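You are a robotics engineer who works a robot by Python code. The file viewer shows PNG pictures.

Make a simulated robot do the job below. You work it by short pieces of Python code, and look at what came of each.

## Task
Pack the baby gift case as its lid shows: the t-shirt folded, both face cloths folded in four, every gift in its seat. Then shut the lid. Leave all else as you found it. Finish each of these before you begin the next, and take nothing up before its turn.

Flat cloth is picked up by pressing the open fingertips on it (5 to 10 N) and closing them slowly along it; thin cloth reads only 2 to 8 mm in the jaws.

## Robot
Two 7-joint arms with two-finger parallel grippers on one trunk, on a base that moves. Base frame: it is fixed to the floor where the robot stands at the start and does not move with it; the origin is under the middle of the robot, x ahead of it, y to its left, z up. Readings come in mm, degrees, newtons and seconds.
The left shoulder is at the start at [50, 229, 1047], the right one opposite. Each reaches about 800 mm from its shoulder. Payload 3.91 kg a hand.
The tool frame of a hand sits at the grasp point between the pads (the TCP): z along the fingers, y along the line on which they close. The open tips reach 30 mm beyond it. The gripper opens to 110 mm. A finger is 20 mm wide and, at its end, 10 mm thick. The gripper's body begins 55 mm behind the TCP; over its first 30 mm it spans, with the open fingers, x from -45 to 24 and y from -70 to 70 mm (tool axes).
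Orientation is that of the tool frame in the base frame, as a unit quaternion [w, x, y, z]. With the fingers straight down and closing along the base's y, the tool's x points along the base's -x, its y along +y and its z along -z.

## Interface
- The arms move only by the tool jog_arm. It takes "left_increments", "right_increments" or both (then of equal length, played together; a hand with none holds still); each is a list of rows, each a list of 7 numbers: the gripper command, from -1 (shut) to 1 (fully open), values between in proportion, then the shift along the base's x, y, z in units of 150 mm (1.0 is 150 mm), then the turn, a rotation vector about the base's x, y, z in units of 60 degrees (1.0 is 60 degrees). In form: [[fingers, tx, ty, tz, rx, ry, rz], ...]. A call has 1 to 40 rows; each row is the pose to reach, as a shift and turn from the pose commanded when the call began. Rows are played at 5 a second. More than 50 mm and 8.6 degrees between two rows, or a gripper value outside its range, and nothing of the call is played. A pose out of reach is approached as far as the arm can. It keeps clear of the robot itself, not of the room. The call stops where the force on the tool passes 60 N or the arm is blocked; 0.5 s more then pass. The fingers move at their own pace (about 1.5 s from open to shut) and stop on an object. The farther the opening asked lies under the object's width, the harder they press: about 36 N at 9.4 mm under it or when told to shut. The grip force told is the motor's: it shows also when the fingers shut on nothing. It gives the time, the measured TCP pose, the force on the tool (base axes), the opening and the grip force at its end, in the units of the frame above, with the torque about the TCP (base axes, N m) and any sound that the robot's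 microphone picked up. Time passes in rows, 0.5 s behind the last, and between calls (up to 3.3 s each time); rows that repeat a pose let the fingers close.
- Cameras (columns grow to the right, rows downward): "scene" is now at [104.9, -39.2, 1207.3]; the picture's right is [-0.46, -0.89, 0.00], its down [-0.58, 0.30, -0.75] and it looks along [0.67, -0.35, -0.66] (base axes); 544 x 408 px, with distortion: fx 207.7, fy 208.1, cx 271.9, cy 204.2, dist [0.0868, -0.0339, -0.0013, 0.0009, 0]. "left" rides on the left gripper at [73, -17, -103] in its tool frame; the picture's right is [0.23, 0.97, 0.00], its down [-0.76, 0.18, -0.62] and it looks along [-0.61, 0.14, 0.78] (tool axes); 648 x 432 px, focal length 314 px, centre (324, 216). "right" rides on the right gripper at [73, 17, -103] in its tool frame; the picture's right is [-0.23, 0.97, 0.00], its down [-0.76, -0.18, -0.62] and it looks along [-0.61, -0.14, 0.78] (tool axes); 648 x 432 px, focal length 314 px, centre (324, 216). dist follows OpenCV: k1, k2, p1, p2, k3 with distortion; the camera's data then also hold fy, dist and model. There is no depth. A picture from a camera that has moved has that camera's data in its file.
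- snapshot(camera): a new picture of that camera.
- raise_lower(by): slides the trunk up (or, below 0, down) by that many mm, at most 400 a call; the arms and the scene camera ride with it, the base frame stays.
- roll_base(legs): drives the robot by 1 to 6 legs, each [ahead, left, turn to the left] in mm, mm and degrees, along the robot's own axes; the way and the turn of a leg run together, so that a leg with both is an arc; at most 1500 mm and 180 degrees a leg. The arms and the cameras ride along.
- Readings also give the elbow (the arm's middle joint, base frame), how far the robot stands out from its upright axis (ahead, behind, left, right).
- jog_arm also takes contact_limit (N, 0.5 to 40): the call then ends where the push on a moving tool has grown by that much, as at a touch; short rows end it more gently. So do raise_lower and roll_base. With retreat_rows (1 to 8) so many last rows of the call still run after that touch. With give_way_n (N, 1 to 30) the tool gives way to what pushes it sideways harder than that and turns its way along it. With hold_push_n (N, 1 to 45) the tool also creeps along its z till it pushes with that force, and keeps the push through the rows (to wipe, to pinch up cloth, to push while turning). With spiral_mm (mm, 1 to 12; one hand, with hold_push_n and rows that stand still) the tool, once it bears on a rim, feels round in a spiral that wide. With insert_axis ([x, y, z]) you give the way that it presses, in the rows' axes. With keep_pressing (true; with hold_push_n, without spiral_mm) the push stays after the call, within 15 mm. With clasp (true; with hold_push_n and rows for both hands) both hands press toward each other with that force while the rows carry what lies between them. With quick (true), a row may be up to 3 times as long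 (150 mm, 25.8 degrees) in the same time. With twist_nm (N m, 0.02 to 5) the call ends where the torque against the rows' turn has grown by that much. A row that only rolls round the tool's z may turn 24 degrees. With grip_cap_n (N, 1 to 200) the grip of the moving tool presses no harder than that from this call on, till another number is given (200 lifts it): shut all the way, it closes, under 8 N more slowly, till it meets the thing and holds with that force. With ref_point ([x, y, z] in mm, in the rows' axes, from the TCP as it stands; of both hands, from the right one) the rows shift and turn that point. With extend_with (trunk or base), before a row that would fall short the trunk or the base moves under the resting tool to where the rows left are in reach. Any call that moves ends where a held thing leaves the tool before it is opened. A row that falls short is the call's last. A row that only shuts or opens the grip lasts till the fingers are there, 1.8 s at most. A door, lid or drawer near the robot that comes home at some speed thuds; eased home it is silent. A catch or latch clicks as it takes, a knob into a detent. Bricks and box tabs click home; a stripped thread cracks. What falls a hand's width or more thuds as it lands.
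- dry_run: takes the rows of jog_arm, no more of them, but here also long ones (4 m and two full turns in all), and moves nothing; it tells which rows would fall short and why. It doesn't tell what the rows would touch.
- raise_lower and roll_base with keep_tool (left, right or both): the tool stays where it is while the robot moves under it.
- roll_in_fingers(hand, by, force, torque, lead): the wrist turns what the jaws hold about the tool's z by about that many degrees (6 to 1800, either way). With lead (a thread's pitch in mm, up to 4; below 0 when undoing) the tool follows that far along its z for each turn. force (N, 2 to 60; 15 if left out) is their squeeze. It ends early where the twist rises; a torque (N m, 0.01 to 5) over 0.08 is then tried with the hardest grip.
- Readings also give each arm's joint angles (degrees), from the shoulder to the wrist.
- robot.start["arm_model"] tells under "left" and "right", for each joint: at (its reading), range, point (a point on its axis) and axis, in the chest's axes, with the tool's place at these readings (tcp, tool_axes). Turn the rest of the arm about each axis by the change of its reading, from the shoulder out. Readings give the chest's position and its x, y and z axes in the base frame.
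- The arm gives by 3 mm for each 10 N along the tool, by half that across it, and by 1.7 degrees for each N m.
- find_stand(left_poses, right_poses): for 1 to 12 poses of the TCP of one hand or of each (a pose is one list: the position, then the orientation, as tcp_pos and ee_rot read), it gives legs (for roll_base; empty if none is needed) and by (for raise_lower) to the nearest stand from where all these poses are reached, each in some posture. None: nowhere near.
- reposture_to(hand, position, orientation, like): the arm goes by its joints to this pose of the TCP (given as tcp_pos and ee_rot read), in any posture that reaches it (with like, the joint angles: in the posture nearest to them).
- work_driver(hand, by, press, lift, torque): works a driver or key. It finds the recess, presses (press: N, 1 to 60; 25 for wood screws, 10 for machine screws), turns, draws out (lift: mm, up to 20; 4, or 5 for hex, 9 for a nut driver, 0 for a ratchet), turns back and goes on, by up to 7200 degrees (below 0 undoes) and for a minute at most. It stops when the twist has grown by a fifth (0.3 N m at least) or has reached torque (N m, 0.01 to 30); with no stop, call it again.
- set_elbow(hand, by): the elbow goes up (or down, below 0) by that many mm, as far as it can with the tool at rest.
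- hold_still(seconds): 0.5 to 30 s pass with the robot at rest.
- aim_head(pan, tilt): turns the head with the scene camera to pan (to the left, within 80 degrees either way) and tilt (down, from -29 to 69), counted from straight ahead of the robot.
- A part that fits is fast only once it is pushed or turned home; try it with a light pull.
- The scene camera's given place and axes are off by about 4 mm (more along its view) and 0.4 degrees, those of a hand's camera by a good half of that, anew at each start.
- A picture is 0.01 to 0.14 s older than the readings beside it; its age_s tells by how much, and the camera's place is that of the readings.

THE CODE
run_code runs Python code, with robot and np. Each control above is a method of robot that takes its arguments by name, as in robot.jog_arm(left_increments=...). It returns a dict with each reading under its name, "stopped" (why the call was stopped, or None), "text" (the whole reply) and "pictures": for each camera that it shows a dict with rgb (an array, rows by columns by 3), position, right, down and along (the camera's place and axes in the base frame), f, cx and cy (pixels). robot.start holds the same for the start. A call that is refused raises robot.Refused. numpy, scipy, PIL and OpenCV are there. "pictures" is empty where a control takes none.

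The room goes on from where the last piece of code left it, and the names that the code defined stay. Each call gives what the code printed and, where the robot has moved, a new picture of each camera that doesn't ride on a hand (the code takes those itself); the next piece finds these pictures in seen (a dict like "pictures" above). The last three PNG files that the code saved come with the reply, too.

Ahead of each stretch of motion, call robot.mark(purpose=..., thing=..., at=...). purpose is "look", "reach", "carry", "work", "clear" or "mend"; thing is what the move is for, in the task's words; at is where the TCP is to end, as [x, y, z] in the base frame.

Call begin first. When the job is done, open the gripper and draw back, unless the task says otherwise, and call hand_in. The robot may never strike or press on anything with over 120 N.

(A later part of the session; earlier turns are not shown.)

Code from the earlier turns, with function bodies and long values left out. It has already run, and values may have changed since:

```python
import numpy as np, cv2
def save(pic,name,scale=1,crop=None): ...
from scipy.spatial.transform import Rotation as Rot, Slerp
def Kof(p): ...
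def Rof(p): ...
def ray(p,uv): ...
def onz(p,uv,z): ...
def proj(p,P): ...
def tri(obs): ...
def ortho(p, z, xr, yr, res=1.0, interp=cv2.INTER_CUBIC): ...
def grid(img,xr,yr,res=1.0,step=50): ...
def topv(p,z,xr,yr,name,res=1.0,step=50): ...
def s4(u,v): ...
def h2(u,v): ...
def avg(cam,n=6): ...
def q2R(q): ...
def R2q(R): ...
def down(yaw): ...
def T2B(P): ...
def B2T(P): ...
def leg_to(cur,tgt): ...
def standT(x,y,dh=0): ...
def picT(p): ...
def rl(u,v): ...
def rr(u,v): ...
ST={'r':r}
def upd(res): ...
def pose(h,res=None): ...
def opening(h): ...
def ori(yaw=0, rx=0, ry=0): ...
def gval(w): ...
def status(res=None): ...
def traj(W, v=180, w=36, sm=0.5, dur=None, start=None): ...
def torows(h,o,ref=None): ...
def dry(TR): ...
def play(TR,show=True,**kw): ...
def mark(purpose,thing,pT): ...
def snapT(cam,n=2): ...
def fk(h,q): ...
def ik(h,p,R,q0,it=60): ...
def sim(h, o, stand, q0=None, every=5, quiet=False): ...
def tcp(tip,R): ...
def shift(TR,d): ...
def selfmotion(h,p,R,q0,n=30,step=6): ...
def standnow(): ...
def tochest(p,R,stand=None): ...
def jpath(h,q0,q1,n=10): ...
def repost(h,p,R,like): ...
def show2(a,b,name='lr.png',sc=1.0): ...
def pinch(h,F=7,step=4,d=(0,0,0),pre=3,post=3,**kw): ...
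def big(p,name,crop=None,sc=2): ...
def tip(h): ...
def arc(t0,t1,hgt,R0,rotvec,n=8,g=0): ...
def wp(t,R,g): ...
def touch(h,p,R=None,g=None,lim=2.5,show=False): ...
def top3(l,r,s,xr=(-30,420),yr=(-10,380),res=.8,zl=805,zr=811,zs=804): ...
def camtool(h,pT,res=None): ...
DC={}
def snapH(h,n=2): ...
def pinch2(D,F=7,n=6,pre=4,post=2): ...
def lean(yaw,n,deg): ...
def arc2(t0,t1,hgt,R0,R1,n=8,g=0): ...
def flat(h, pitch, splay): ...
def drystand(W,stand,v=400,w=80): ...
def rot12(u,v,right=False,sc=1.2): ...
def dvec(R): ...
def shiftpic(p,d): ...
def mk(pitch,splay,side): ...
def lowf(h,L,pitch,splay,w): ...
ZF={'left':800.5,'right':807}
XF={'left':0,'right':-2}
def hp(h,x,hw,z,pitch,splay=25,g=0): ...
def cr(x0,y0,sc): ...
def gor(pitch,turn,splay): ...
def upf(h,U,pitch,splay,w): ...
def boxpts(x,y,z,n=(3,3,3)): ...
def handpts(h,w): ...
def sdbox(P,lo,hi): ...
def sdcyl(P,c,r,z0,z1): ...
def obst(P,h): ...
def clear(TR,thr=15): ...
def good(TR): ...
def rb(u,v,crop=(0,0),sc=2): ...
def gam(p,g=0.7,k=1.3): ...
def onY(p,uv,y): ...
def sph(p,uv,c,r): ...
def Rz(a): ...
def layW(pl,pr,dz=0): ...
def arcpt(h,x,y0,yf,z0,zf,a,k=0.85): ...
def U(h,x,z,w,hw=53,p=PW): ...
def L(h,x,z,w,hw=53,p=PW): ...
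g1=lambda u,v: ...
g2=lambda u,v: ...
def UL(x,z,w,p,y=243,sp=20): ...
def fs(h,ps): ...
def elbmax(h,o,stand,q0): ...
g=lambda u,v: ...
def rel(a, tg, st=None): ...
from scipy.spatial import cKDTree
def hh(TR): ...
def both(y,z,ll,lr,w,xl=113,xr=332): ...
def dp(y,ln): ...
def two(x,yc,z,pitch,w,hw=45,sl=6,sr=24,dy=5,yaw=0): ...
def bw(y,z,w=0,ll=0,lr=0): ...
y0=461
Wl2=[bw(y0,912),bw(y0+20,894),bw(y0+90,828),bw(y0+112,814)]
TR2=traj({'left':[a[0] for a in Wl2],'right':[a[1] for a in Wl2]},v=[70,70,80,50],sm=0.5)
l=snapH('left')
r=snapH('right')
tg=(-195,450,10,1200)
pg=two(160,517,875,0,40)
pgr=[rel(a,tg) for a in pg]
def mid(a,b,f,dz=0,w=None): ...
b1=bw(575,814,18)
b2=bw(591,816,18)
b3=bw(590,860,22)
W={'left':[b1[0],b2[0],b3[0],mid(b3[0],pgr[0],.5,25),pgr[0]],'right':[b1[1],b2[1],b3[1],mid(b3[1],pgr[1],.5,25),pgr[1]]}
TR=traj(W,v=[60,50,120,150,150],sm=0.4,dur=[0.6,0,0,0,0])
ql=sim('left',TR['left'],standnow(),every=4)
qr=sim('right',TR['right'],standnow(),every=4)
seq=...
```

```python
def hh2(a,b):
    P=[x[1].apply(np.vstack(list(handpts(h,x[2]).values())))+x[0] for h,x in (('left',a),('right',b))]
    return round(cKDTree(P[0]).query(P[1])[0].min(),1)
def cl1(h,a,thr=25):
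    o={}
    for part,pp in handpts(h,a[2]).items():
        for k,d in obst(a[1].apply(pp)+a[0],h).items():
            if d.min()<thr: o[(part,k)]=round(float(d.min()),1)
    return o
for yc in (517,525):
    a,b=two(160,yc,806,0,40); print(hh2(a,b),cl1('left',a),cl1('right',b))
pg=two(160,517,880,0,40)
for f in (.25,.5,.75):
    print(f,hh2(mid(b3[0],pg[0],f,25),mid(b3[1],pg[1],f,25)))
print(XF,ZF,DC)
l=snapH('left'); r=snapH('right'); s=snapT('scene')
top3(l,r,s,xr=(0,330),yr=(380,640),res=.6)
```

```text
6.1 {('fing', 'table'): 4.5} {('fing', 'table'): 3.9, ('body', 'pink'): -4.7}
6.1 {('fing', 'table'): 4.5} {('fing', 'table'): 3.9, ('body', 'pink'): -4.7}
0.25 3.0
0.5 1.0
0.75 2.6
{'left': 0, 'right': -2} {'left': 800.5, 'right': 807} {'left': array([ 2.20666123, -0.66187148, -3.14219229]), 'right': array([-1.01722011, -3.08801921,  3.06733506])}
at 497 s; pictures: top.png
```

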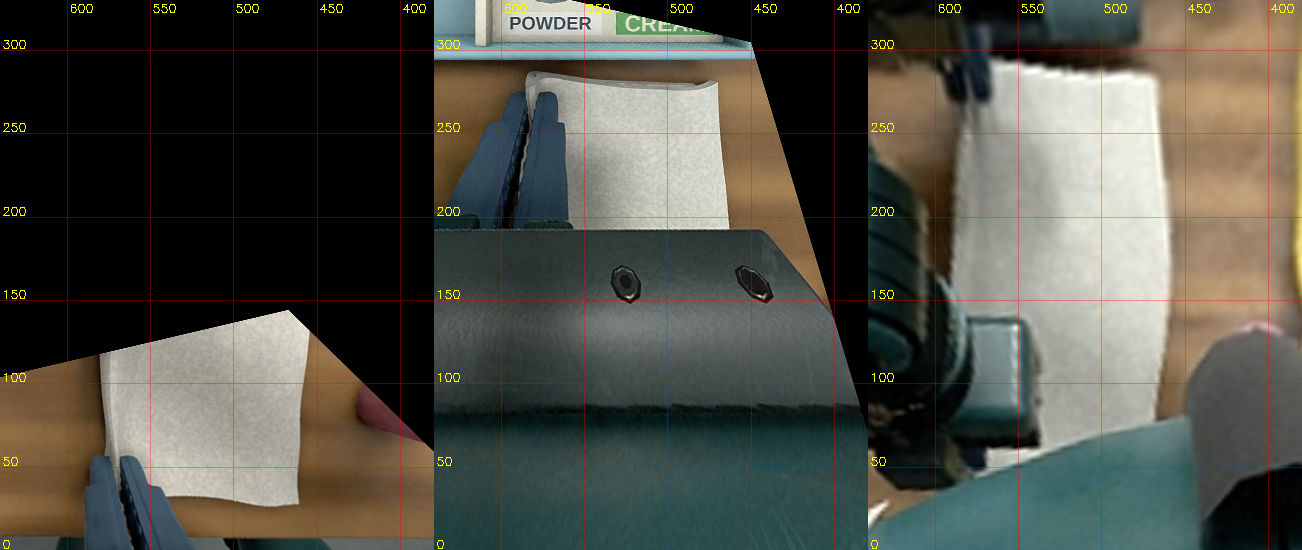

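```python
st=standnow()
def ride(p,tg): return Rz(tg[2]-st[2]).apply(np.array(p,float)-[st[0],st[1],0])+[tg[0],tg[1],0]
for tg in [(-195,440,13,1200),(-192,436,14,1200),(-190,432,15,1200),(-197,445,12,1200)]:
    c=ride([157,518,0],tg); yaw=tg[2]-st[2]
    print(tg,'centre',c.round(),'corners',[ride(p,tg)[:2].round().tolist() for p in ([283,465,0],[30,578,0],[28,460,0])],'elb',ride([41,871,0],tg).round())
    seq=[two(c[0],c[1],875,0,40,yaw=yaw),two(c[0],c[1],806,0,40,yaw=yaw),two(c[0],c[1],900,0,0,yaw=yaw),two(c[0]+10,c[1]+10,985,5,0,yaw=yaw),two(250,630,990,8,0,yaw=yaw/2),two(322,677,975,10,0),two(322,677,930,10,0),two(345,677,895,15,0),two(440,677,822,20,0),two(455,677,822,20,20),two(440,677,900,15,30)]
    print('  ',cl1('left',seq[1][0],40),cl1('right',seq[1][1],40))
    print('  ',elbmax('left',[s[0] for s in seq],tg,ql),elbmax('right',[s[1] for s in seq],tg,qr)[:2], sim('right',[s[1] for s in seq[:10]],tg,q0=qr,quiet=True).round())
```

```text
(-195, 440, 13, 1200) centre [158. 589.   0.] corners [[292.0, 565.0], [21.0, 620.0], [45.0, 504.0]] elb [-32. 908.   0.]
   {('fing', 'table'): 4.5} {('fing', 'table'): 3.9, ('body', 'pink'): 32.3}
   (911, np.float64(0.3), array([  76.77540074,   11.24304077,  -75.01444256,   36.28321621,
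       -104.25811405,   70.892711  ,   99.41359998])) (353, np.float64(0.2)) [  75.   -8. -107.   25.  -78.   40.  -50.]
(-192, 436, 14, 1200) centre [158. 591.   0.] corners [[293.0, 569.0], [21.0, 620.0], [46.0, 505.0]] elb [-38. 907.   0.]
   {('fing', 'table'): 4.5} {('fing', 'table'): 3.9, ('body', 'pink'): 35.0}
   (910, np.float64(0.3), array([  76.93291142,   10.07360963,  -75.04614171,   35.1102286 ,
       -104.06840342,   70.82901485,   98.38879358])) (344, np.float64(0.2)) [  76.   -5. -109.   30.  -79.   39.  -46.]
(-190, 432, 15, 1200) centre [157. 593.   0.] corners [[293.0, 574.0], [19.0, 619.0], [47.0, 505.0]] elb [-44. 906.   0.]
   {('fing', 'table'): 4.5} {('fing', 'table'): 3.9, ('body', 'pink'): 37.0}
   (909, np.float64(0.3), array([  77.1465426 ,    8.41891774,  -74.79028955,   32.97775298,
       -103.990348  ,   70.7539079 ,   96.84770348])) (338, np.float64(0.2)) [  77.   -4. -110.   33.  -80.   38.  -43.]
(-197, 445, 12, 1200) centre [158. 588.   0.] corners [[292.0, 561.0], [22.0, 621.0], [44.0, 505.0]] elb [-26. 910.   0.]
   {('fing', 'table'): 4.5} {('fing', 'table'): 3.9, ('body', 'pink'): 30.9}
   (913, np.float64(0.3), array([  76.52778163,   12.67979457,  -75.03711373,   38.17657172,
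       -104.54574811,   71.01248076,  100.90425924])) (363, np.float64(0.2)) [  75.  -10. -106.   21.  -77.   41.  -54.]
at 497 s; pictures: none, as the robot has not moved
```

```python
tg=(-192,436,14,1200)
cur=ST['r']['robot x, y, heading']
leg=leg_to(cur,standT(*tg[:3])); print(leg)
mark('carry','white face cloth',ride([51,573,844],tg))
res=upd(robot.roll_base(legs=[leg])); status()
l=snapH('left'); r=snapH('right'); s=snapT('scene')
top3(l,r,s,xr=(0,330),yr=(460,720),res=.6)
```

```text
[25.922544492341693, -15.893922516812513, 13.600000000000009]
t 498.5 stopped None
left p [ 41.5 619.9 844.7] z [ 0. -0. -1.] y [ 0.23 -0.97  0.  ] F [ 0.2  0.1 -0.1] open 4.0 gf 35.8 elb [ -37.  907. 1079.] q [61, 42, -98, 130, -125, 84, 91]
right p [250.4 675.5 850.4] z [ 0.07  0.02 -1.  ] y [ 0.24 -0.97 -0.  ] F [-0.3  0.1  0.3] open 4.0 gf 35.9 elb [ 162.  396. 1129.] q [77, -16, -106, 47, -95, 71, 66]
base [-192.  437.] 13.8 chest z 1199.7 out [580.0, 300.0, 480.0, 300.0]
  >> stops so far: 1, the hardest at 68 N
at 499 s; pictures: scene, top.png
```

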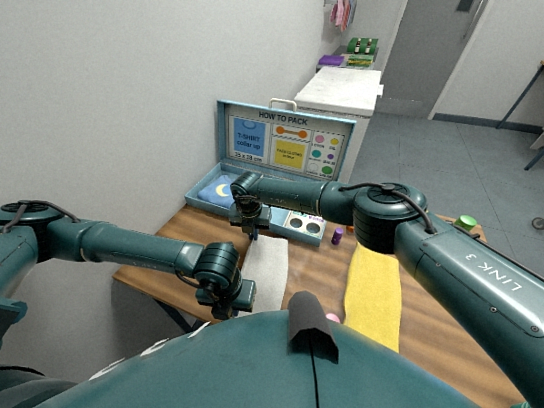

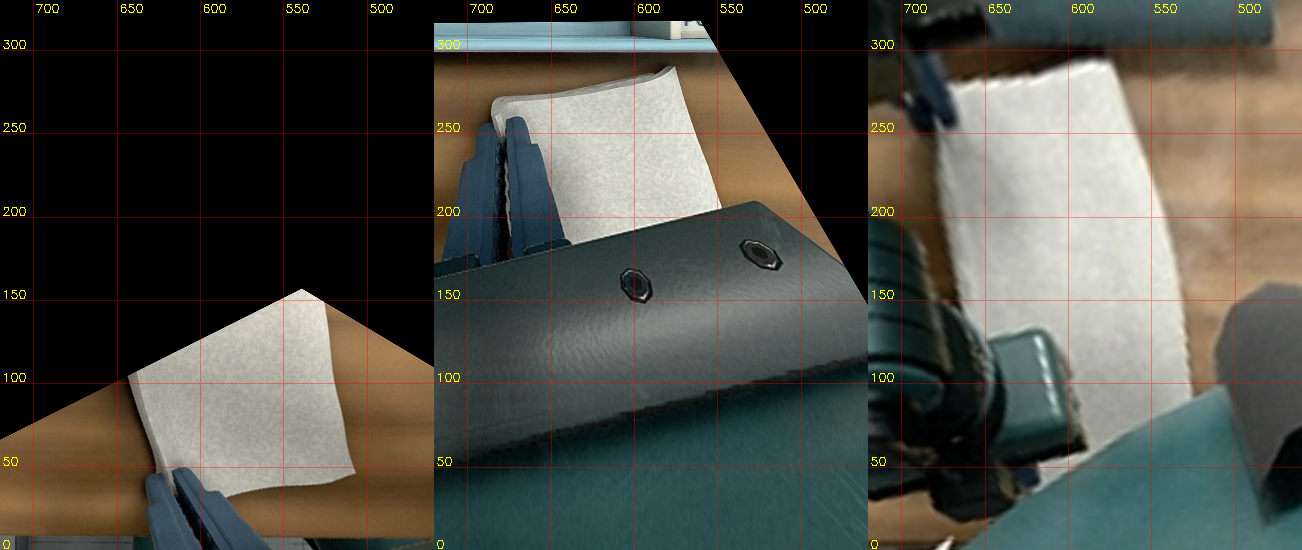

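```python
yaw=13.4
ey=Rz(yaw).apply([0,1,0]); ex=Rz(yaw).apply([1,0,0])
def sh(h,d,z,w): p,R=pose(h); return (p+ey*d+np.array([0,0,z]),R,w)
def mid2(a,b,fp,fr,dz=0,w=None):
    R=Slerp([0,1],Rot.concatenate([a[1],b[1]]))(fr); p=a[0]*(1-fp)+b[0]*fp+np.array([0,0,dz]); return (p,R,a[2]*(1-fr)+b[2]*fr if w is None else w)
pg=two(157,592,865,0,40,yaw=yaw)
W={}
for i,h in enumerate(('left','right')):
    b3=sh(h,14,40,22)
    W[h]=[sh(h,2,0,18),sh(h,17,2,18),b3,mid2(b3,pg[i],.25,.45,20),mid2(b3,pg[i],.65,.88,18),pg[i]]
TR=traj(W,v=[60,50,120,150,150,110],sm=0.4,dur=[0.6,0,0,0,0,0])
print(good(TR)); clear(TR); hh(TR)
print([hh2(a,b) for a,b in zip(TR['left'],TR['right'])])
print(elbmax('left',TR['left'],standnow(),ST['r']['left_joint angles']))
```

```text
dry 23 rows: every row is in reach
True
clear left 23 {('fing', 'table'): (14.1, 1)}
clear right 23 {('fing', 'table'): (12.8, 3)}
hand-hand 1
[np.float64(48.2), np.float64(48.2), np.float64(48.2), np.float64(48.2), np.float64(48.2), np.float64(48.2), np.float64(46.9), np.float64(39.8), np.float64(24.8), np.float64(7.5), np.float64(9.6), np.float64(13.7), np.float64(5.7), np.float64(3.5), np.float64(3.7), np.float64(1.3), np.float64(4.7), np.float64(2.6), np.float64(8.0), np.float64(2.4), np.float64(4.5), np.float64(5.1), np.float64(6.9)]
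(923, np.float64(0.3), array([  59.43293876,   40.38113446,  -77.15890608,  115.52664766,
       -112.05829205,   87.15355283,  161.51647946]))
at 502 s; pictures: scene
```

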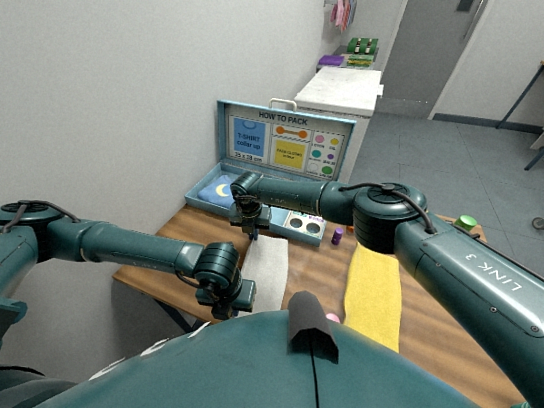

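```python
def mid3(a,b,fx,fy,fr,dz=0,yaw=yaw,dyy=0):
    R=Slerp([0,1],Rot.concatenate([a[1],b[1]]))(fr); d=Rz(-yaw).apply(b[0]-a[0]); p=a[0]+Rz(yaw).apply(d*np.array([fx,fy,fr])+[0,dyy,0])+np.array([0,0,dz]); return (p,R,a[2]*(1-fr)+b[2]*fr)
def shl(h,d,z,w,ln):
    R=Rot.from_rotvec(ex*ln,degrees=True)*pose(h)[1]
    return wp(tip(h)+ey*d+np.array([0,0,z]),R,w)
KW=dict(hw=46,sl=8,sr=28)
pg=two(157,592,865,0,40,yaw=yaw,**KW); print(hh2(*pg))
W={}
b3=shl('left',10,40,22,5)
W['left']=[shl('left',2,0,18,1),shl('left',17,2,18,5),b3,mid3(b3,pg[0],.1,.3,.4,15),mid3(b3,pg[0],.55,.7,.85,15),pg[0]]
b3=shl('right',8,40,22,5)
W['right']=[shl('right',2,0,18,1),shl('right',17,2,18,4),b3,mid3(b3,pg[1],.05,.65,.4,15),mid3(b3,pg[1],.5,1,.85,15,dyy=-25),pg[1]]
TR=traj(W,v=[60,50,120,150,150,110],sm=0.4,dur=[0.6,0,0,0,0,0])
clear(TR)
print([float(hh2(a,b)) for a,b in zip(TR['left'],TR['right'])])
ql=sim('left',TR['left'],standnow(),every=3); qr=sim('right',TR['right'],standnow(),every=3)
seq=[two(157,592,806,0,40,yaw=yaw,**KW),two(157,592,900,0,0,yaw=yaw,**KW),two(180,595,985,5,0,yaw=yaw,**KW),two(260,635,990,8,0,yaw=yaw/2,**KW),two(322,677,975,10,0,**KW),two(322,677,930,10,0,**KW),two(345,677,895,15,0,**KW),two(440,677,822,20,0,**KW),two(455,677,822,20,20,**KW),two(440,677,900,15,30,**KW)]
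sim('left',[s[0] for s in seq],standnow(),q0=ql,every=1); sim('right',[s[1] for s in seq],standnow(),q0=qr,every=1)
for s_ in seq: print(cl1('left',s_[0],15),cl1('right',s_[1],15))
```

```text
17.8
clear left 22 {('fing', 'table'): (14.0, 3)}
clear right 22 {('fing', 'table'): (12.6, 3)}
[48.2, 48.2, 48.2, 48.2, 48.2, 48.2, 46.6, 39.8, 25.1, 31.0, 37.3, 30.5, 40.9, 46.2, 43.4, 34.5, 33.7, 54.2, 20.7, 20.3, 18.6, 17.8]
left 0 [ 41. 620. 845.] q [61, 42, -98, 130, -125, 84, 92] err 0.0 0.0 elb [ -37.  907. 1079.] wr [  41.  620. 1035.]
left 3 [ 41. 623. 845.] q [61, 41, -99, 130, -124, 85, 92] err 0.0 0.0 elb [ -35.  906. 1079.] wr [  41.  619. 1035.]
left 6 [ 40. 629. 877.] q [65, 40, -96, 133, -119, 92, 95] err 0.0 0.0 elb [ -25.  905. 1093.] wr [  44.  613. 1067.]
left 9 [ 46. 627. 895.] q [64, 42, -91, 133, -114, 92, 111] err 0.1 0.1 elb [ -30.  909. 1093.] wr [  53.  621. 1085.]
left 12 [ 57. 627. 904.] q [63, 43, -86, 132, -112, 91, 128] err 0.1 0.0 elb [ -39.  914. 1091.] wr [  65.  632. 1094.]
left 15 [ 81. 631. 907.] q [61, 44, -81, 128, -111, 89, 143] err 0.2 0.0 elb [ -45.  917. 1088.] wr [  85.  646. 1096.]
left 18 [113. 635. 904.] q [59, 44, -78, 123, -111, 87, 156] err 0.3 0.0 elb [ -46.  915. 1082.] wr [ 111.  659. 1093.]
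left 21 [145. 641. 895.] q [58, 42, -76, 116, -112, 86, 160] err 0.0 0.0 elb [ -41.  907. 1075.] wr [ 139.  666. 1083.]
right 0 [250. 676. 850.] q [77, -16, -106, 47, -95, 71, 66] err 0.0 0.0 elb [ 161.  395. 1129.] wr [ 238.  672. 1040.]
right 3 [249. 679. 851.] q [77, -16, -106, 47, -94, 70, 66] err 0.0 0.0 elb [ 162.  394. 1129.] wr [ 238.  671. 1040.]
right 6 [249. 679. 883.] q [82, -12, -105, 55, -92, 68, 68] err 0.0 0.0 elb [ 179.  376. 1151.] wr [ 239.  659. 1072.]
right 9 [256. 638. 901.] q [86, 1, -106, 73, -93, 62, 55] err 0.0 0.0 elb [ 207.  314. 1171.] wr [ 243.  600. 1087.]
right 12 [258. 594. 910.] q [87, 13, -106, 86, -95, 56, 36] err 0.0 0.0 elb [ 219.  251. 1178.] wr [ 248.  538. 1091.]
right 15 [241. 555. 912.] q [87, 23, -106, 97, -96, 51, 15] err 0.0 0.0 elb [ 219.  196. 1177.] wr [ 241.  482. 1088.]
right 18 [211. 531. 910.] q [85, 29, -107, 105, -95, 47, -4] err 0.0 0.0 elb [ 213.  161. 1172.] wr [ 224.  447. 1080.]
right 21 [170. 539. 900.] q [84, 28, -108, 110, -99, 44, -7] err 0.0 0.0 elb [ 214.  168. 1164.] wr [ 191.  452. 1068.]
left 0 [145. 641. 836.] q [54, 41, -80, 110, -118, 79, 158] err 0.0 0.0 elb [ -47.  900. 1055.] wr [ 139.  666. 1024.]
left 1 [145. 641. 930.] q [61, 42, -73, 118, -108, 90, 162] err 0.3 0.0 elb [ -35.  910. 1087.] wr [ 139.  666. 1118.]
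left 2 [ 166.  643. 1015.] q [70, 40, -66, 119, -101, 97, 163] err 0.1 0.0 elb [ -14.  908. 1121.] wr [ 144.  665. 1202.]
left 3 [ 250.  684. 1019.] q [76, 38, -71, 100, -100, 91, 141] err 0.0 0.0 elb [1.000e+00 9.030e+02 1.146e+03] wr [ 221.  707. 1206.]
left 4 [ 317.  727. 1004.] q [77, 34, -71, 81, -101, 87, 120] err 0.0 0.0 elb [  18.  887. 1146.] wr [ 284.  754. 1190.]
left 5 [317. 727. 959.] q [73, 34, -73, 80, -103, 82, 119] err 0.0 0.0 elb [  14.  885. 1126.] wr [ 284.  754. 1145.]
left 6 [337. 727. 924.] q [69, 32, -74, 77, -108, 74, 117] err 0.0 0.0 elb [  15.  878. 1109.] wr [ 289.  754. 1105.]
left 7 [430. 727. 850.] q [68, 11, -73, 33, -107, 58, 94] err 0.2 0.0 elb [  72.  776. 1091.] wr [ 365.  753. 1027.]
left 8 [445. 727. 850.] q [71, 2, -70, 15, -103, 57, 84] err 0.2 0.0 elb [  91.  732. 1104.] wr [ 380.  753. 1027.]
left 9 [432. 727. 929.] q [76, 10, -72, 34, -104, 71, 96] err 0.2 0.0 elb [  85.  779. 1132.] wr [ 383.  753. 1110.]
right 0 [170. 539. 841.] q [78, 26, -112, 104, -105, 39, -8] err 0.0 0.0 elb [ 210.  178. 1132.] wr [ 191.  452. 1009.]
right 1 [170. 539. 935.] q [88, 29, -106, 113, -95, 47, -6] err 0.3 0.1 elb [ 214.  163. 1184.] wr [ 191.  452. 1103.]
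right 2 [ 191.  541. 1020.] q [97, 31, -100, 114, -88, 53, -8] err 0.1 0.0 elb [ 211.  153. 1231.] wr [ 197.  451. 1187.]
right 3 [ 262.  580. 1025.] q [97, 24, -100, 98, -88, 53, -10] err 0.1 0.0 elb [ 218.  192. 1230.] wr [ 249.  488. 1191.]
right 4 [ 316.  622. 1010.] q [94, 14, -101, 82, -90, 52, -9] err 0.1 0.0 elb [ 220.  243. 1219.] wr [ 287.  533. 1175.]
right 5 [316. 622. 965.] q [90, 14, -103, 81, -93, 48, -9] err 0.0 0.0 elb [ 221.  247. 1196.] wr [ 287.  533. 1130.]
right 6 [337. 622. 930.] q [87, 12, -106, 77, -100, 43, -8] err 0.0 0.0 elb [ 219.  255. 1180.] wr [ 294.  533. 1092.]
right 7 [430. 622. 856.] q [75, 1, -103, 41, -89, 36, -40] err 0.0 0.0 elb [ 197.  310. 1115.] wr [ 372.  533. 1013.]
right 8 [445. 622. 856.] q [74, -2, -99, 33, -85, 38, -49] err 0.1 0.0 elb [ 190.  327. 1109.] wr [ 387.  533. 1013.]
right 9 [432. 622. 935.] q [83, 4, -99, 46, -84, 47, -40] err 0.0 0.0 elb [ 210.  299. 1157.] wr [ 389.  533. 1097.]
{('fing', 'table'): 4.1} {('fing', 'table'): 3.3}
{} {}
{} {}
{} {}
{} {}
{} {}
{} {}
{('fing', 'case'): 13.9} {('fing', 'case'): 10.7}
{('fing', 'table'): 13.4, ('fing', 'case'): -2.7} {('fing', 'table'): 12.7, ('fing', 'case'): -1.2}
{} {}
at 502 s; pictures: none, as the robot has not moved
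```

```python
assert good(TR)
mark('reach','white face cloth',pg[0][0])
res=play(TR)
l=snapH('left'); r=snapH('right'); s=snapT('scene')
top3(l,r,s,xr=(0,330),yr=(460,720),res=.6); show2(l,r)
```

```text
dry 22 rows: every row is in reach
t 508.9 stopped None
left p [145.5 641.4 895. ] z [ 0.03 -0.14 -0.99] y [ 0.97  0.23 -0.  ] F [-0.3  0.4 -0.5] open 38.8 gf 0.0 elb [ -40.  909. 1078.] q [59, 42, -77, 116, -111, 85, 160]
right p [170.4 538.6 899.9] z [-0.11  0.46 -0.88] y [0.97 0.24 0.  ] F [ 0.2 -0.3 -0.1] open 39.1 gf 0.1 elb [ 213.  163. 1152.] q [81, 29, -105, 110, -101, 46, -8]
base [-192.  437.] 13.8 chest z 1200.1 out [440.0, 300.0, 490.0, 430.0]
  >> left joints allow a turn about the tool's z of: [340.0, -10.0]
  >> right joints allow a turn about the tool's z of: [220.0, -160.0]
  >> stops so far: 1, the hardest at 68 N
at 509 s; pictures: scene, top.png, lr.png
```

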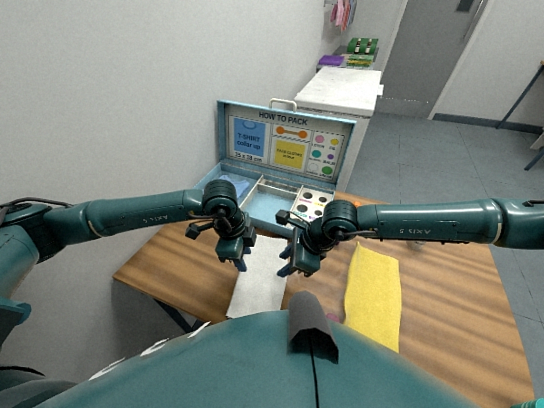

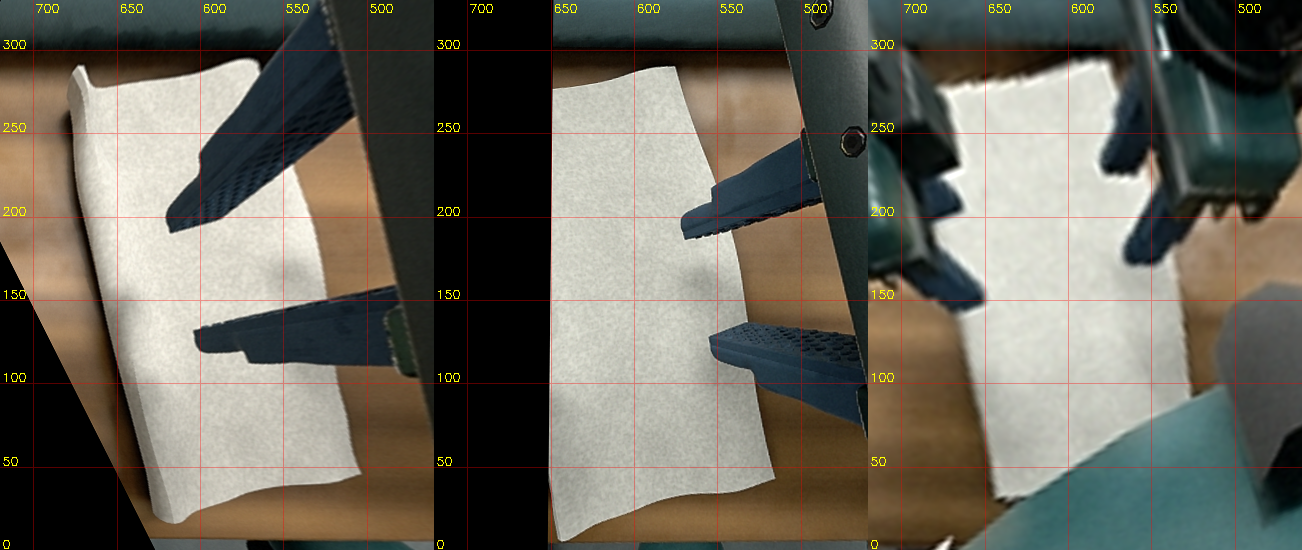

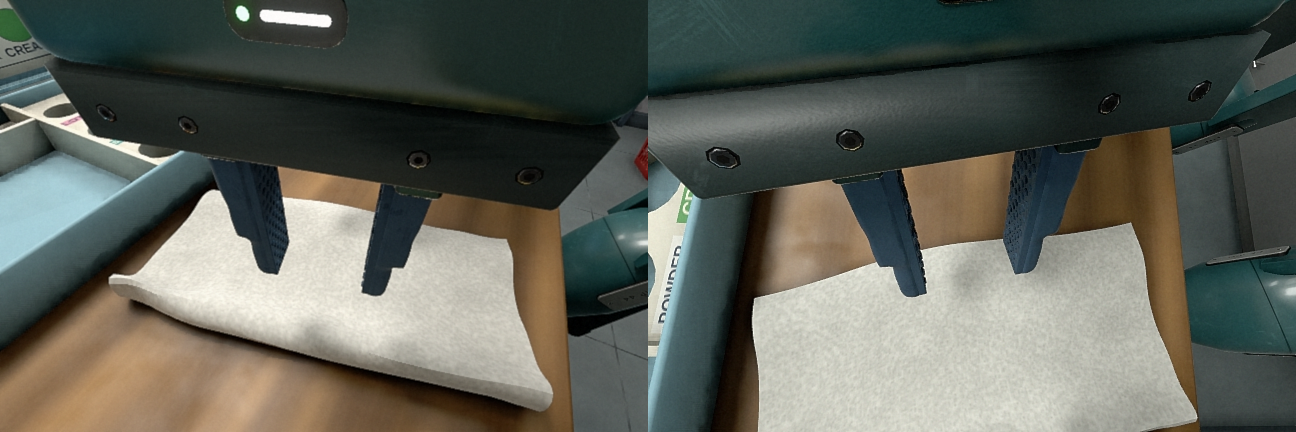

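```python
KW=dict(hw=43,sl=7,sr=22)
cw=(155.5,597)
a=two(*cw,835,0,40,yaw=yaw,**KW); b=two(*cw,810.5,0,40,yaw=yaw,**KW)
TR=traj({'left':[a[0],b[0]],'right':[a[1],b[1]]},v=[90,50],sm=0.4)
assert good(TR); clear(TR)
mark('reach','white face cloth',b[0][0])
res=play(TR)
if not res['stopped']:
    mark('work','white face cloth',b[0][0])
    res=pinch2({'left':[0,0,0],'right':[0,0,0]},F=9,n=5)
print(tip('left'),tip('right'))
l=snapH('left'); r=snapH('right'); show2(l,r)
```

```text
dry 7 rows: every row is in reach
clear left 7 {('fing', 'table'): (8.8, 7)}
clear right 7 {('fing', 'table'): (8.8, 7)}
t 510.6 stopped None
left p [144.  641.8 840.6] z [ 0.03 -0.11 -0.99] y [0.97 0.23 0.  ] F [ 0.2 -0.6  1.4] open 38.8 gf 0.1 elb [ -45.  900. 1057.] q [54, 40, -80, 111, -118, 80, 158]
right p [166.4 549.4 847.9] z [-0.08  0.37 -0.93] y [ 0.97  0.22 -0.  ] F [ 0.  -0.2  0.2] open 39.1 gf 0.0 elb [ 212.  200. 1130.] q [78, 22, -109, 103, -106, 49, -4]
base [-192.  437.] 13.8 chest z 1200.1 out [430.0, 300.0, 480.0, 390.0]
  >> left joints allow a turn about the tool's z of: [340.0, -50.0]
  >> right joints allow a turn about the tool's z of: [220.0, -170.0]
  >> stops so far: 1, the hardest at 68 N
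t 514.0 stopped None
left p [145.7 640.8 836.9] z [ 0.03 -0.12 -0.99] y [0.97 0.23 0.01] F [0.9 0.3 8.8] open 8.4 gf 26.0 elb [ -45.  898. 1054.] q [54, 40, -80, 110, -118, 80, 158]
right p [166.  553.6 842.2] z [-0.09  0.37 -0.93] y [ 0.97  0.23 -0.  ] F [-0.8 -1.1  9.8] open 5.0 gf 22.3 elb [ 212.  205. 1125.] q [77, 21, -109, 102, -106, 48, -5]
base [-192.  437.] 13.8 chest z 1199.9 out [430.0, 300.0, 480.0, 390.0]
  >> left joints allow a turn about the tool's z of: [340.0, -50.0]
  >> right joints allow a turn about the tool's z of: [220.0, -170.0]
  >> stops so far: 1, the hardest at 68 N
[146.74307889 637.33713801 807.11808389] [163.39650503 564.68801346 814.44060391]
at 514 s; pictures: scene, lr.png
```

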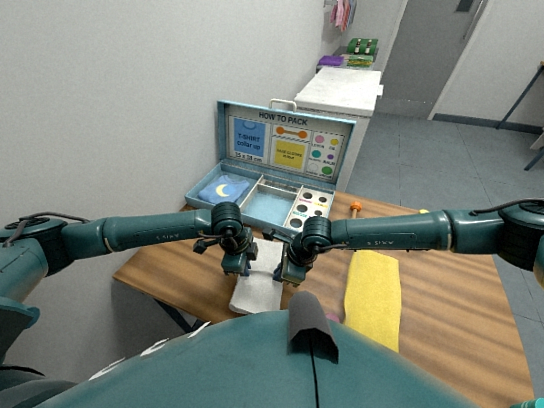

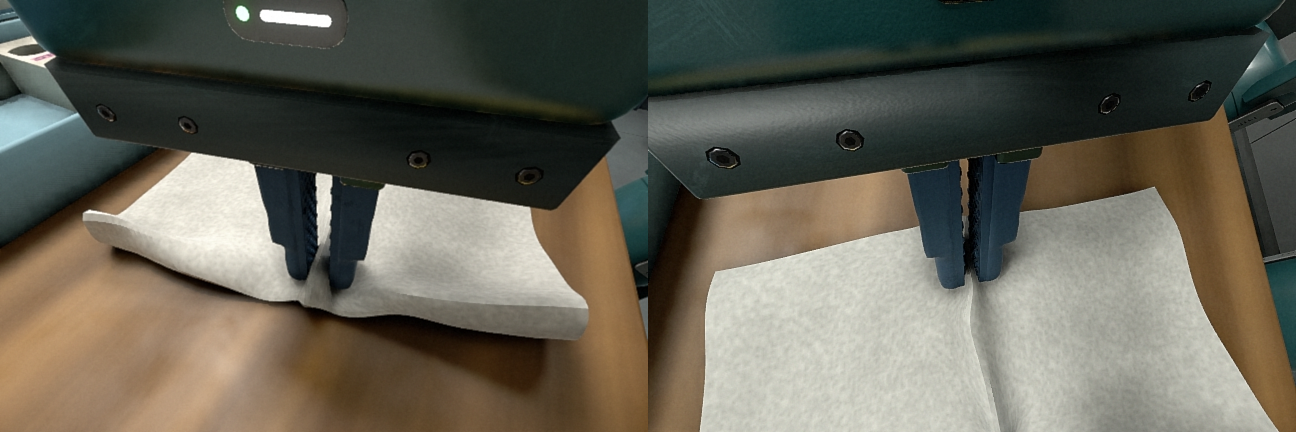

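```python
TR=traj({h:[(pose(h)[0]+[0,0,75],pose(h)[1],0)] for h in ('left','right')},v=80,sm=0.4)
mark('work','white face cloth',TR['left'][-1][0])
res=play(TR)
l=snapH('left'); r=snapH('right'); show2(l,r)
s=snapT('scene'); save(s,'s.png',5,(190,200,350,330))
```

```text
t 516.0 stopped None
left p [145.  641.2 908.3] z [ 0.03 -0.11 -0.99] y [ 0.97  0.23 -0.  ] F [ 0.1 -0.6  0. ] open 8.4 gf 24.6 elb [ -36.  906. 1080.] q [60, 41, -75, 117, -111, 88, 161]
right p [166.2 553.4 913.8] z [-0.09  0.36 -0.93] y [ 0.97  0.23 -0.  ] F [-0.1  0.4 -0.3] open 4.3 gf 36.4 elb [ 218.  195. 1163.] q [84, 23, -104, 108, -100, 55, -3]
base [-192.  437.] 13.8 chest z 1199.9 out [430.0, 300.0, 480.0, 400.0]
  >> left joints allow a turn about the tool's z of: [340.0, -10.0]
  >> right joints allow a turn about the tool's z of: [180.0, -170.0]
  >> stops so far: 1, the hardest at 68 N
at 516 s; pictures: scene, lr.png, s.png
```

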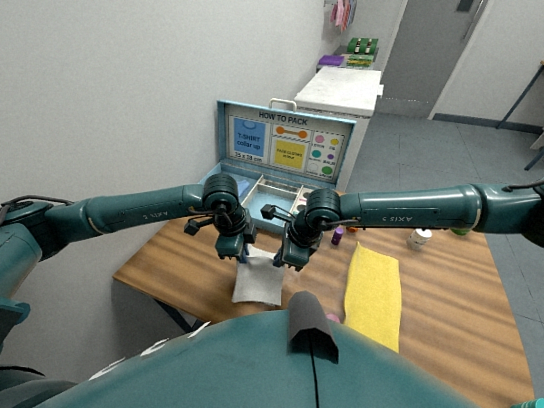

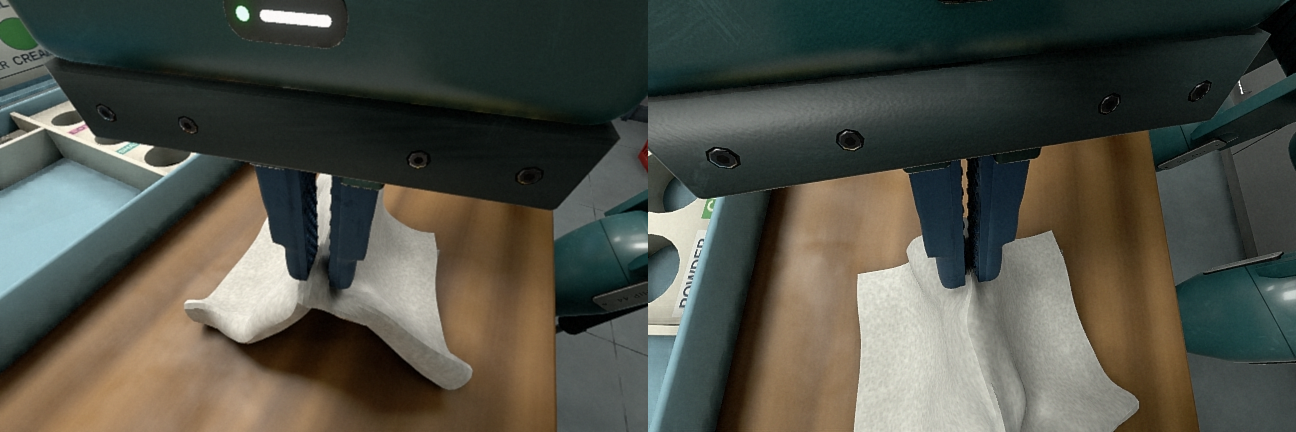

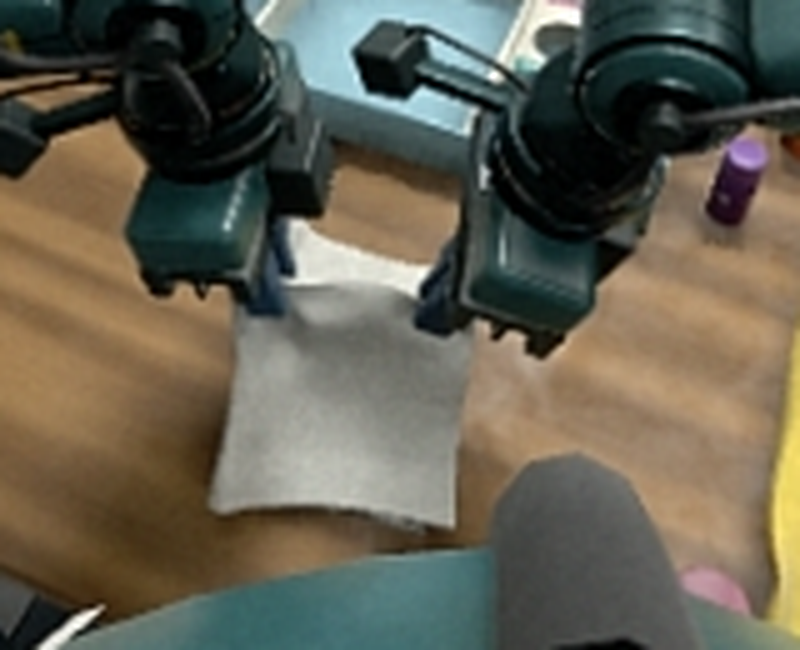

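```python
def pairgrab(yaw):
    t={h:tip(h) for h in ('left','right')}; c=(t['left']+t['right']-[0,0,9])/2
    return {h:(Rz(-yaw).apply(t[h]-c),Rz(-yaw)*pose(h)[1]) for h in t},c
PG,c0=pairgrab(yaw); print(c0,{h:PG[h][0].round(1) for h in PG})
def pairto(c,yaw=0,pitch=0,w=0):
    return {h:wp(np.array(c,float)+Rz(yaw).apply(PG[h][0]),Rz(yaw)*Rot.from_euler('y',-pitch,degrees=True)*PG[h][1],w) for h in PG}
def pairW(L): return {h:[a[h] for a in L] for h in ('left','right')}
L=[pairto([c0[0]+3,c0[1],940],yaw,1),pairto([200,612,985],10,4),pairto([270,652,992],4,8),pairto([326,682,988],0,10)]
TR=traj(pairW(L),v=[100,120,130,90],sm=0.6)
assert good(TR); clear(TR); print(elbmax('left',TR['left'],standnow(),ST['r']['left_joint angles']))
mark('carry','white face cloth',TR['left'][-1][0])
res=play(TR)
l=snapH('left'); r=snapH('right'); show2(l,r)
s=snapT('scene'); save(s,'s.png',5,(190,140,350,270))
```

```text
[154.66772404 601.0465293  877.73953851] {'left': array([-0.1, 37.8,  0.8]), 'right': array([  0.1, -37.8,   8.2])}
dry 16 rows: every row is in reach
clear left 16 {}
clear right 16 {}
(908, np.float64(0.3), array([  77.24677135,   32.29698491,  -68.96165736,   80.33577868,
       -102.52438805,   89.79763205,  120.41698231]))
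t 519.4 stopped None
left p [ 321.   723.3 1018.2] z [ 0.17 -0.12 -0.98] y [0.98 0.01 0.17] F [ 0.2 -0.9 -0.4] open 8.1 gf 23.6 elb [  25.  878. 1142.] q [76, 32, -67, 80, -104, 91, 120]
right p [ 321.   633.1 1023.3] z [ 0.16  0.37 -0.91] y [0.98 0.   0.17] F [-0.   0.8 -0.1] open 4.0 gf 36.1 elb [ 218.  270. 1216.] q [93, 9, -95, 76, -92, 63, -10]
base [-192.  437.] 13.8 chest z 1200.0 out [620.0, 300.0, 450.0, 320.0]
  >> left joints allow a turn about the tool's z of: [290.0, -50.0]
  >> right joints allow a turn about the tool's z of: [180.0, -160.0]
  >> stops so far: 1, the hardest at 68 N
at 520 s; pictures: scene, lr.png, s.png
```

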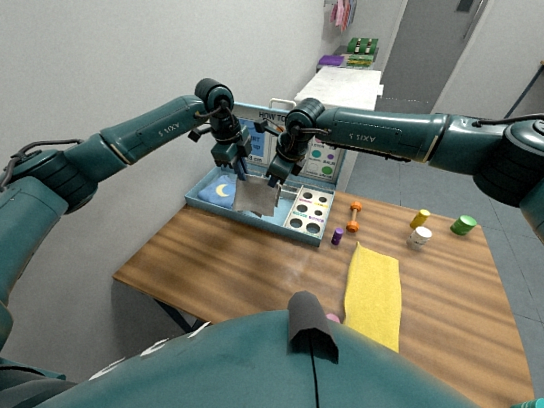

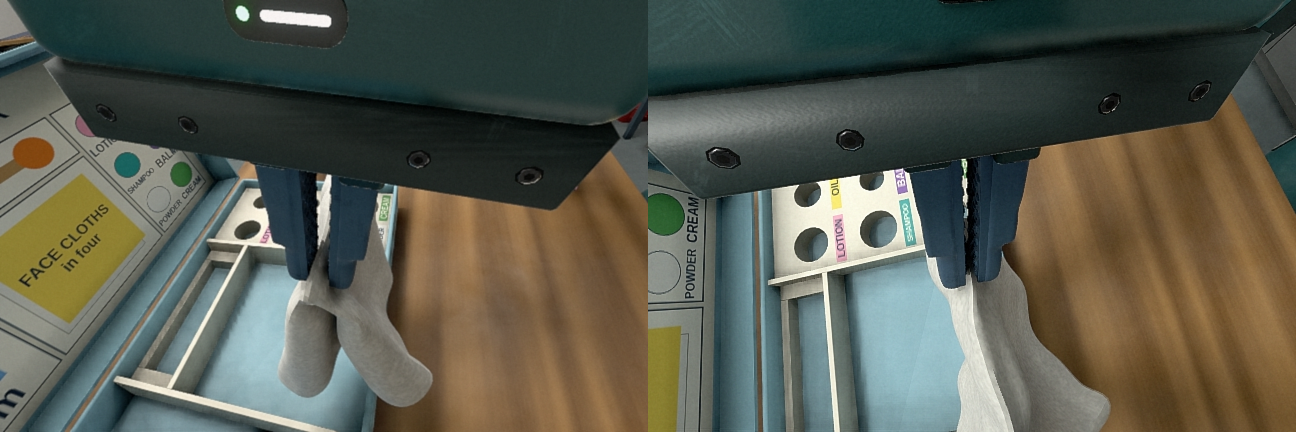

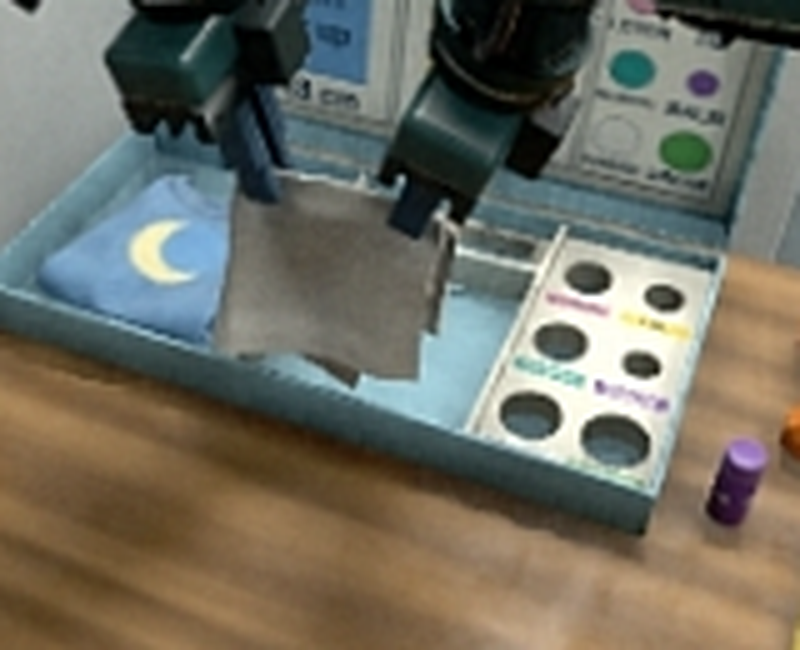

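```python
big(l,'bl.png',(230,160,470,432),3); big(r,'br.png',(240,160,480,432),3)
top3(l,r,s,xr=(270,560),yr=(460,790),res=.7,zl=841,zr=847.5,zs=843)
```

```text
at 520 s; pictures: bl.png, br.png, top.png
```

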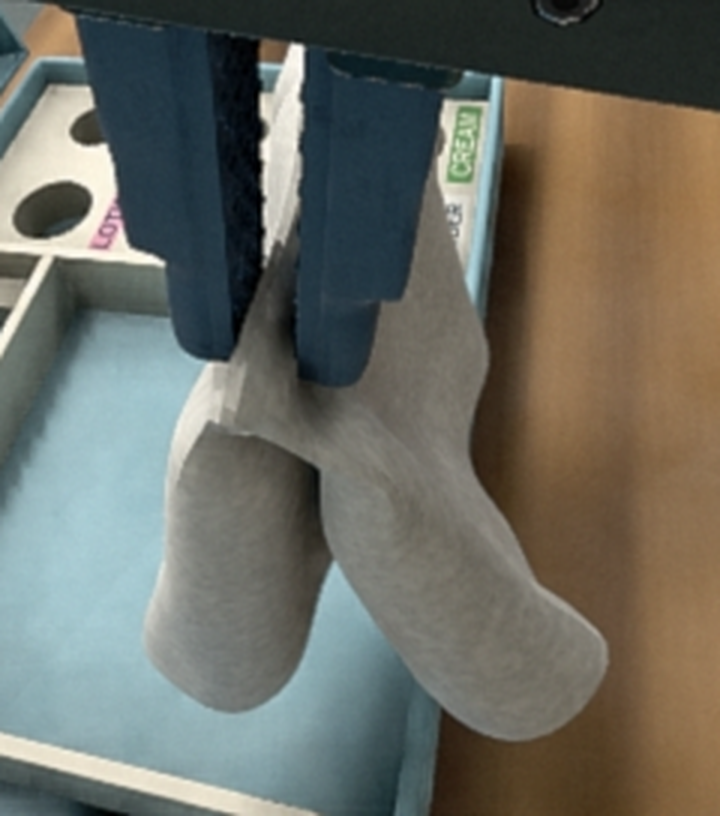

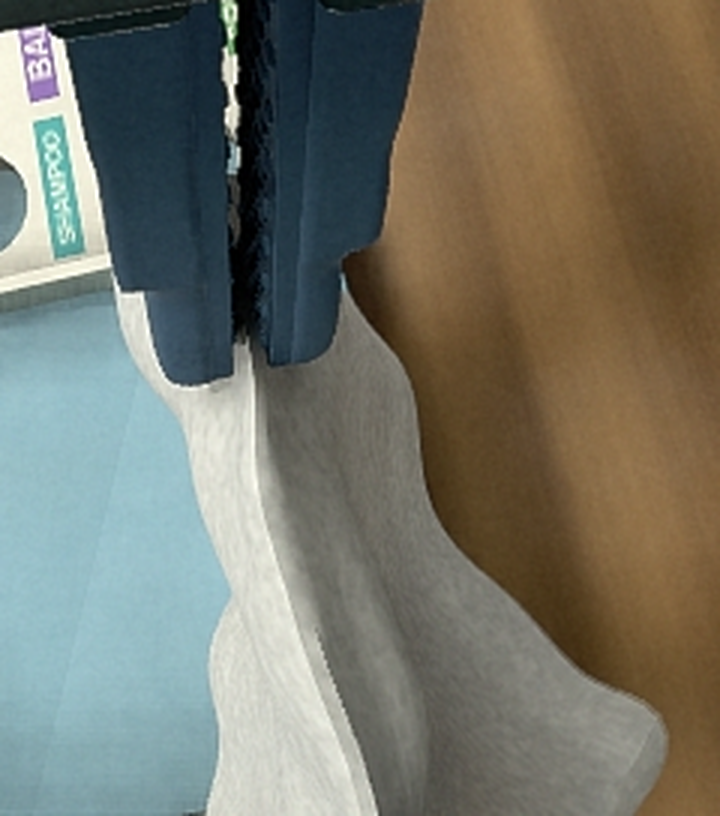

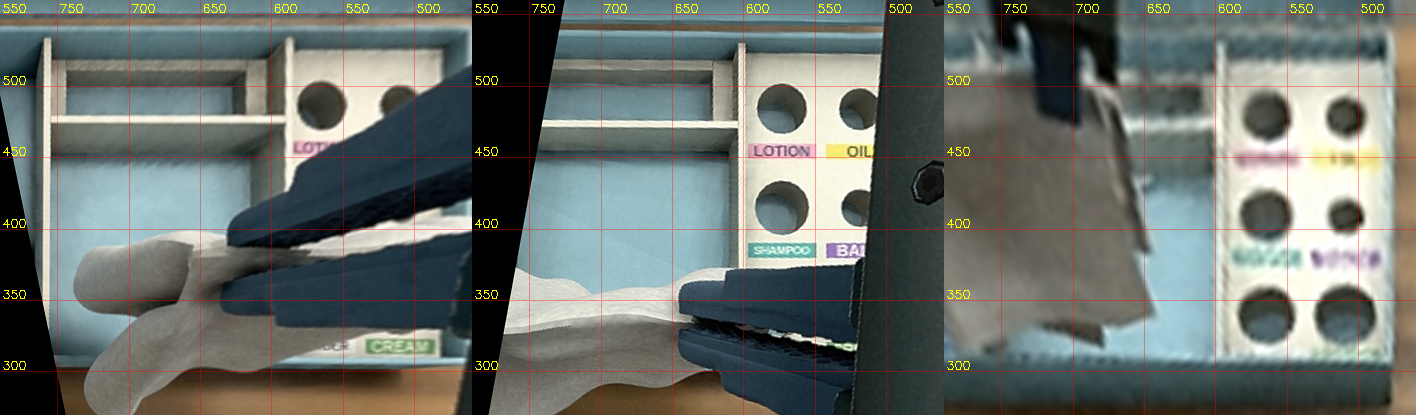

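```python
def sc_(u,v,x0=190,y0=140,sc=5): return (x0+(u+.5)/sc-.5,y0+(v+.5)/sc-.5)
print('near-left', tri([(l,rb(560,725,(230,160),3)),(s,sc_(215,355))]))
for nm,uv in (('far-left',rb(225,705,(230,160),3)),('nearL',rb(560,725,(230,160),3)),('nearL2',rb(605,655,(230,160),3))):
    print(nm,[onz(l,uv,z).round() for z in (870,880,890)])
for nm,uv in (('nearR',sc_(418,378)),('droop',sc_(355,385)),('farR',sc_(437,335)),('topR',sc_(455,225)),('topL',sc_(240,175))):
    print(nm,[onz(s,sc_(*( (418,378) )) if False else uv,z).round() for z in ((860,875,890) if nm[:3]!='top' else (975,990))])
print(proj(s,tip('left')),proj(s,tip('right')-[0,0,6]), sc_(265,200),sc_(410,235))
```

```text
near-left (array([273.6861759 , 745.06740205, 893.8575493 ]), [array([-4.7, -5.9]), array([ 1.1, -0.5])])
far-left [array([351., 745., 870.]), array([348., 748., 880.]), array([346., 751., 890.])]
nearL [array([275., 735., 870.]), array([276., 738., 880.]), array([276., 741., 890.])]
nearL2 [array([266., 718., 870.]), array([267., 722., 880.]), array([267., 726., 890.])]
nearR [array([327., 637., 860.]), array([315., 632., 875.]), array([302., 627., 890.])]
droop [array([307., 672., 860.]), array([295., 666., 875.]), array([283., 660., 890.])]
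farR [array([368., 639., 860.]), array([354., 634., 875.]), array([340., 629., 890.])]
topR [array([348., 623., 975.]), array([330., 617., 990.])]
topL [array([343., 759., 975.]), array([326., 747., 990.])]
[246.30758855 177.14263172] [270.69687842 183.24723789] (242.6, 179.6) (271.6, 186.6)
at 520 s; pictures: none, as the robot has not moved
```

```python
L=[pairto([362,675,982],0,8),pairto([370,674,960],0,6),pairto([366,674,931],0,4),pairto([340,674,928],0,2),pairto([316,674,926],0,0)]
TR=traj(pairW(L),v=[80,70,60,50,50],sm=0.5)
assert good(TR); clear(TR); print(elbmax('left',TR['left'],standnow(),ST['r']['left_joint angles']))
mark('carry','white face cloth',TR['left'][-1][0])
res=play(TR)
l=snapH('left'); r=snapH('right'); show2(l,r)
s=snapT('scene'); save(s,'s.png',5,(190,140,350,270))
```

```text
dry 14 rows: every row is in reach
clear left 14 {}
clear right 14 {}
(875, np.float64(0.4), array([  72.71429205,   26.47110021,  -70.08719345,   70.47714123,
       -102.5673334 ,   92.68712193,  117.06836604]))
t 524.1 stopped None
left p [315.7 715.2 956.1] z [ 0.   -0.12 -0.99] y [ 1. -0.  0.] F [-0.1 -1.6 -0.1] open 8.1 gf 23.5 elb [  39.  855. 1122.] q [73, 26, -70, 71, -103, 92, 117]
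right p [315.2 625.1 961.1] z [ 0.01  0.37 -0.93] y [ 1. -0.  0.] F [-0.2  1.7 -0.1] open 4.0 gf 35.8 elb [ 217.  272. 1173.] q [85, 9, -95, 70, -87, 62, -17]
base [-192.  437.] 13.8 chest z 1200.0 out [620.0, 300.0, 420.0, 320.0]
  >> left joints allow a turn about the tool's z of: [290.0, -50.0]
  >> right joints allow a turn about the tool's z of: [190.0, -150.0]
  >> stops so far: 1, the hardest at 68 N
at 525 s; pictures: scene, lr.png, s.png
```

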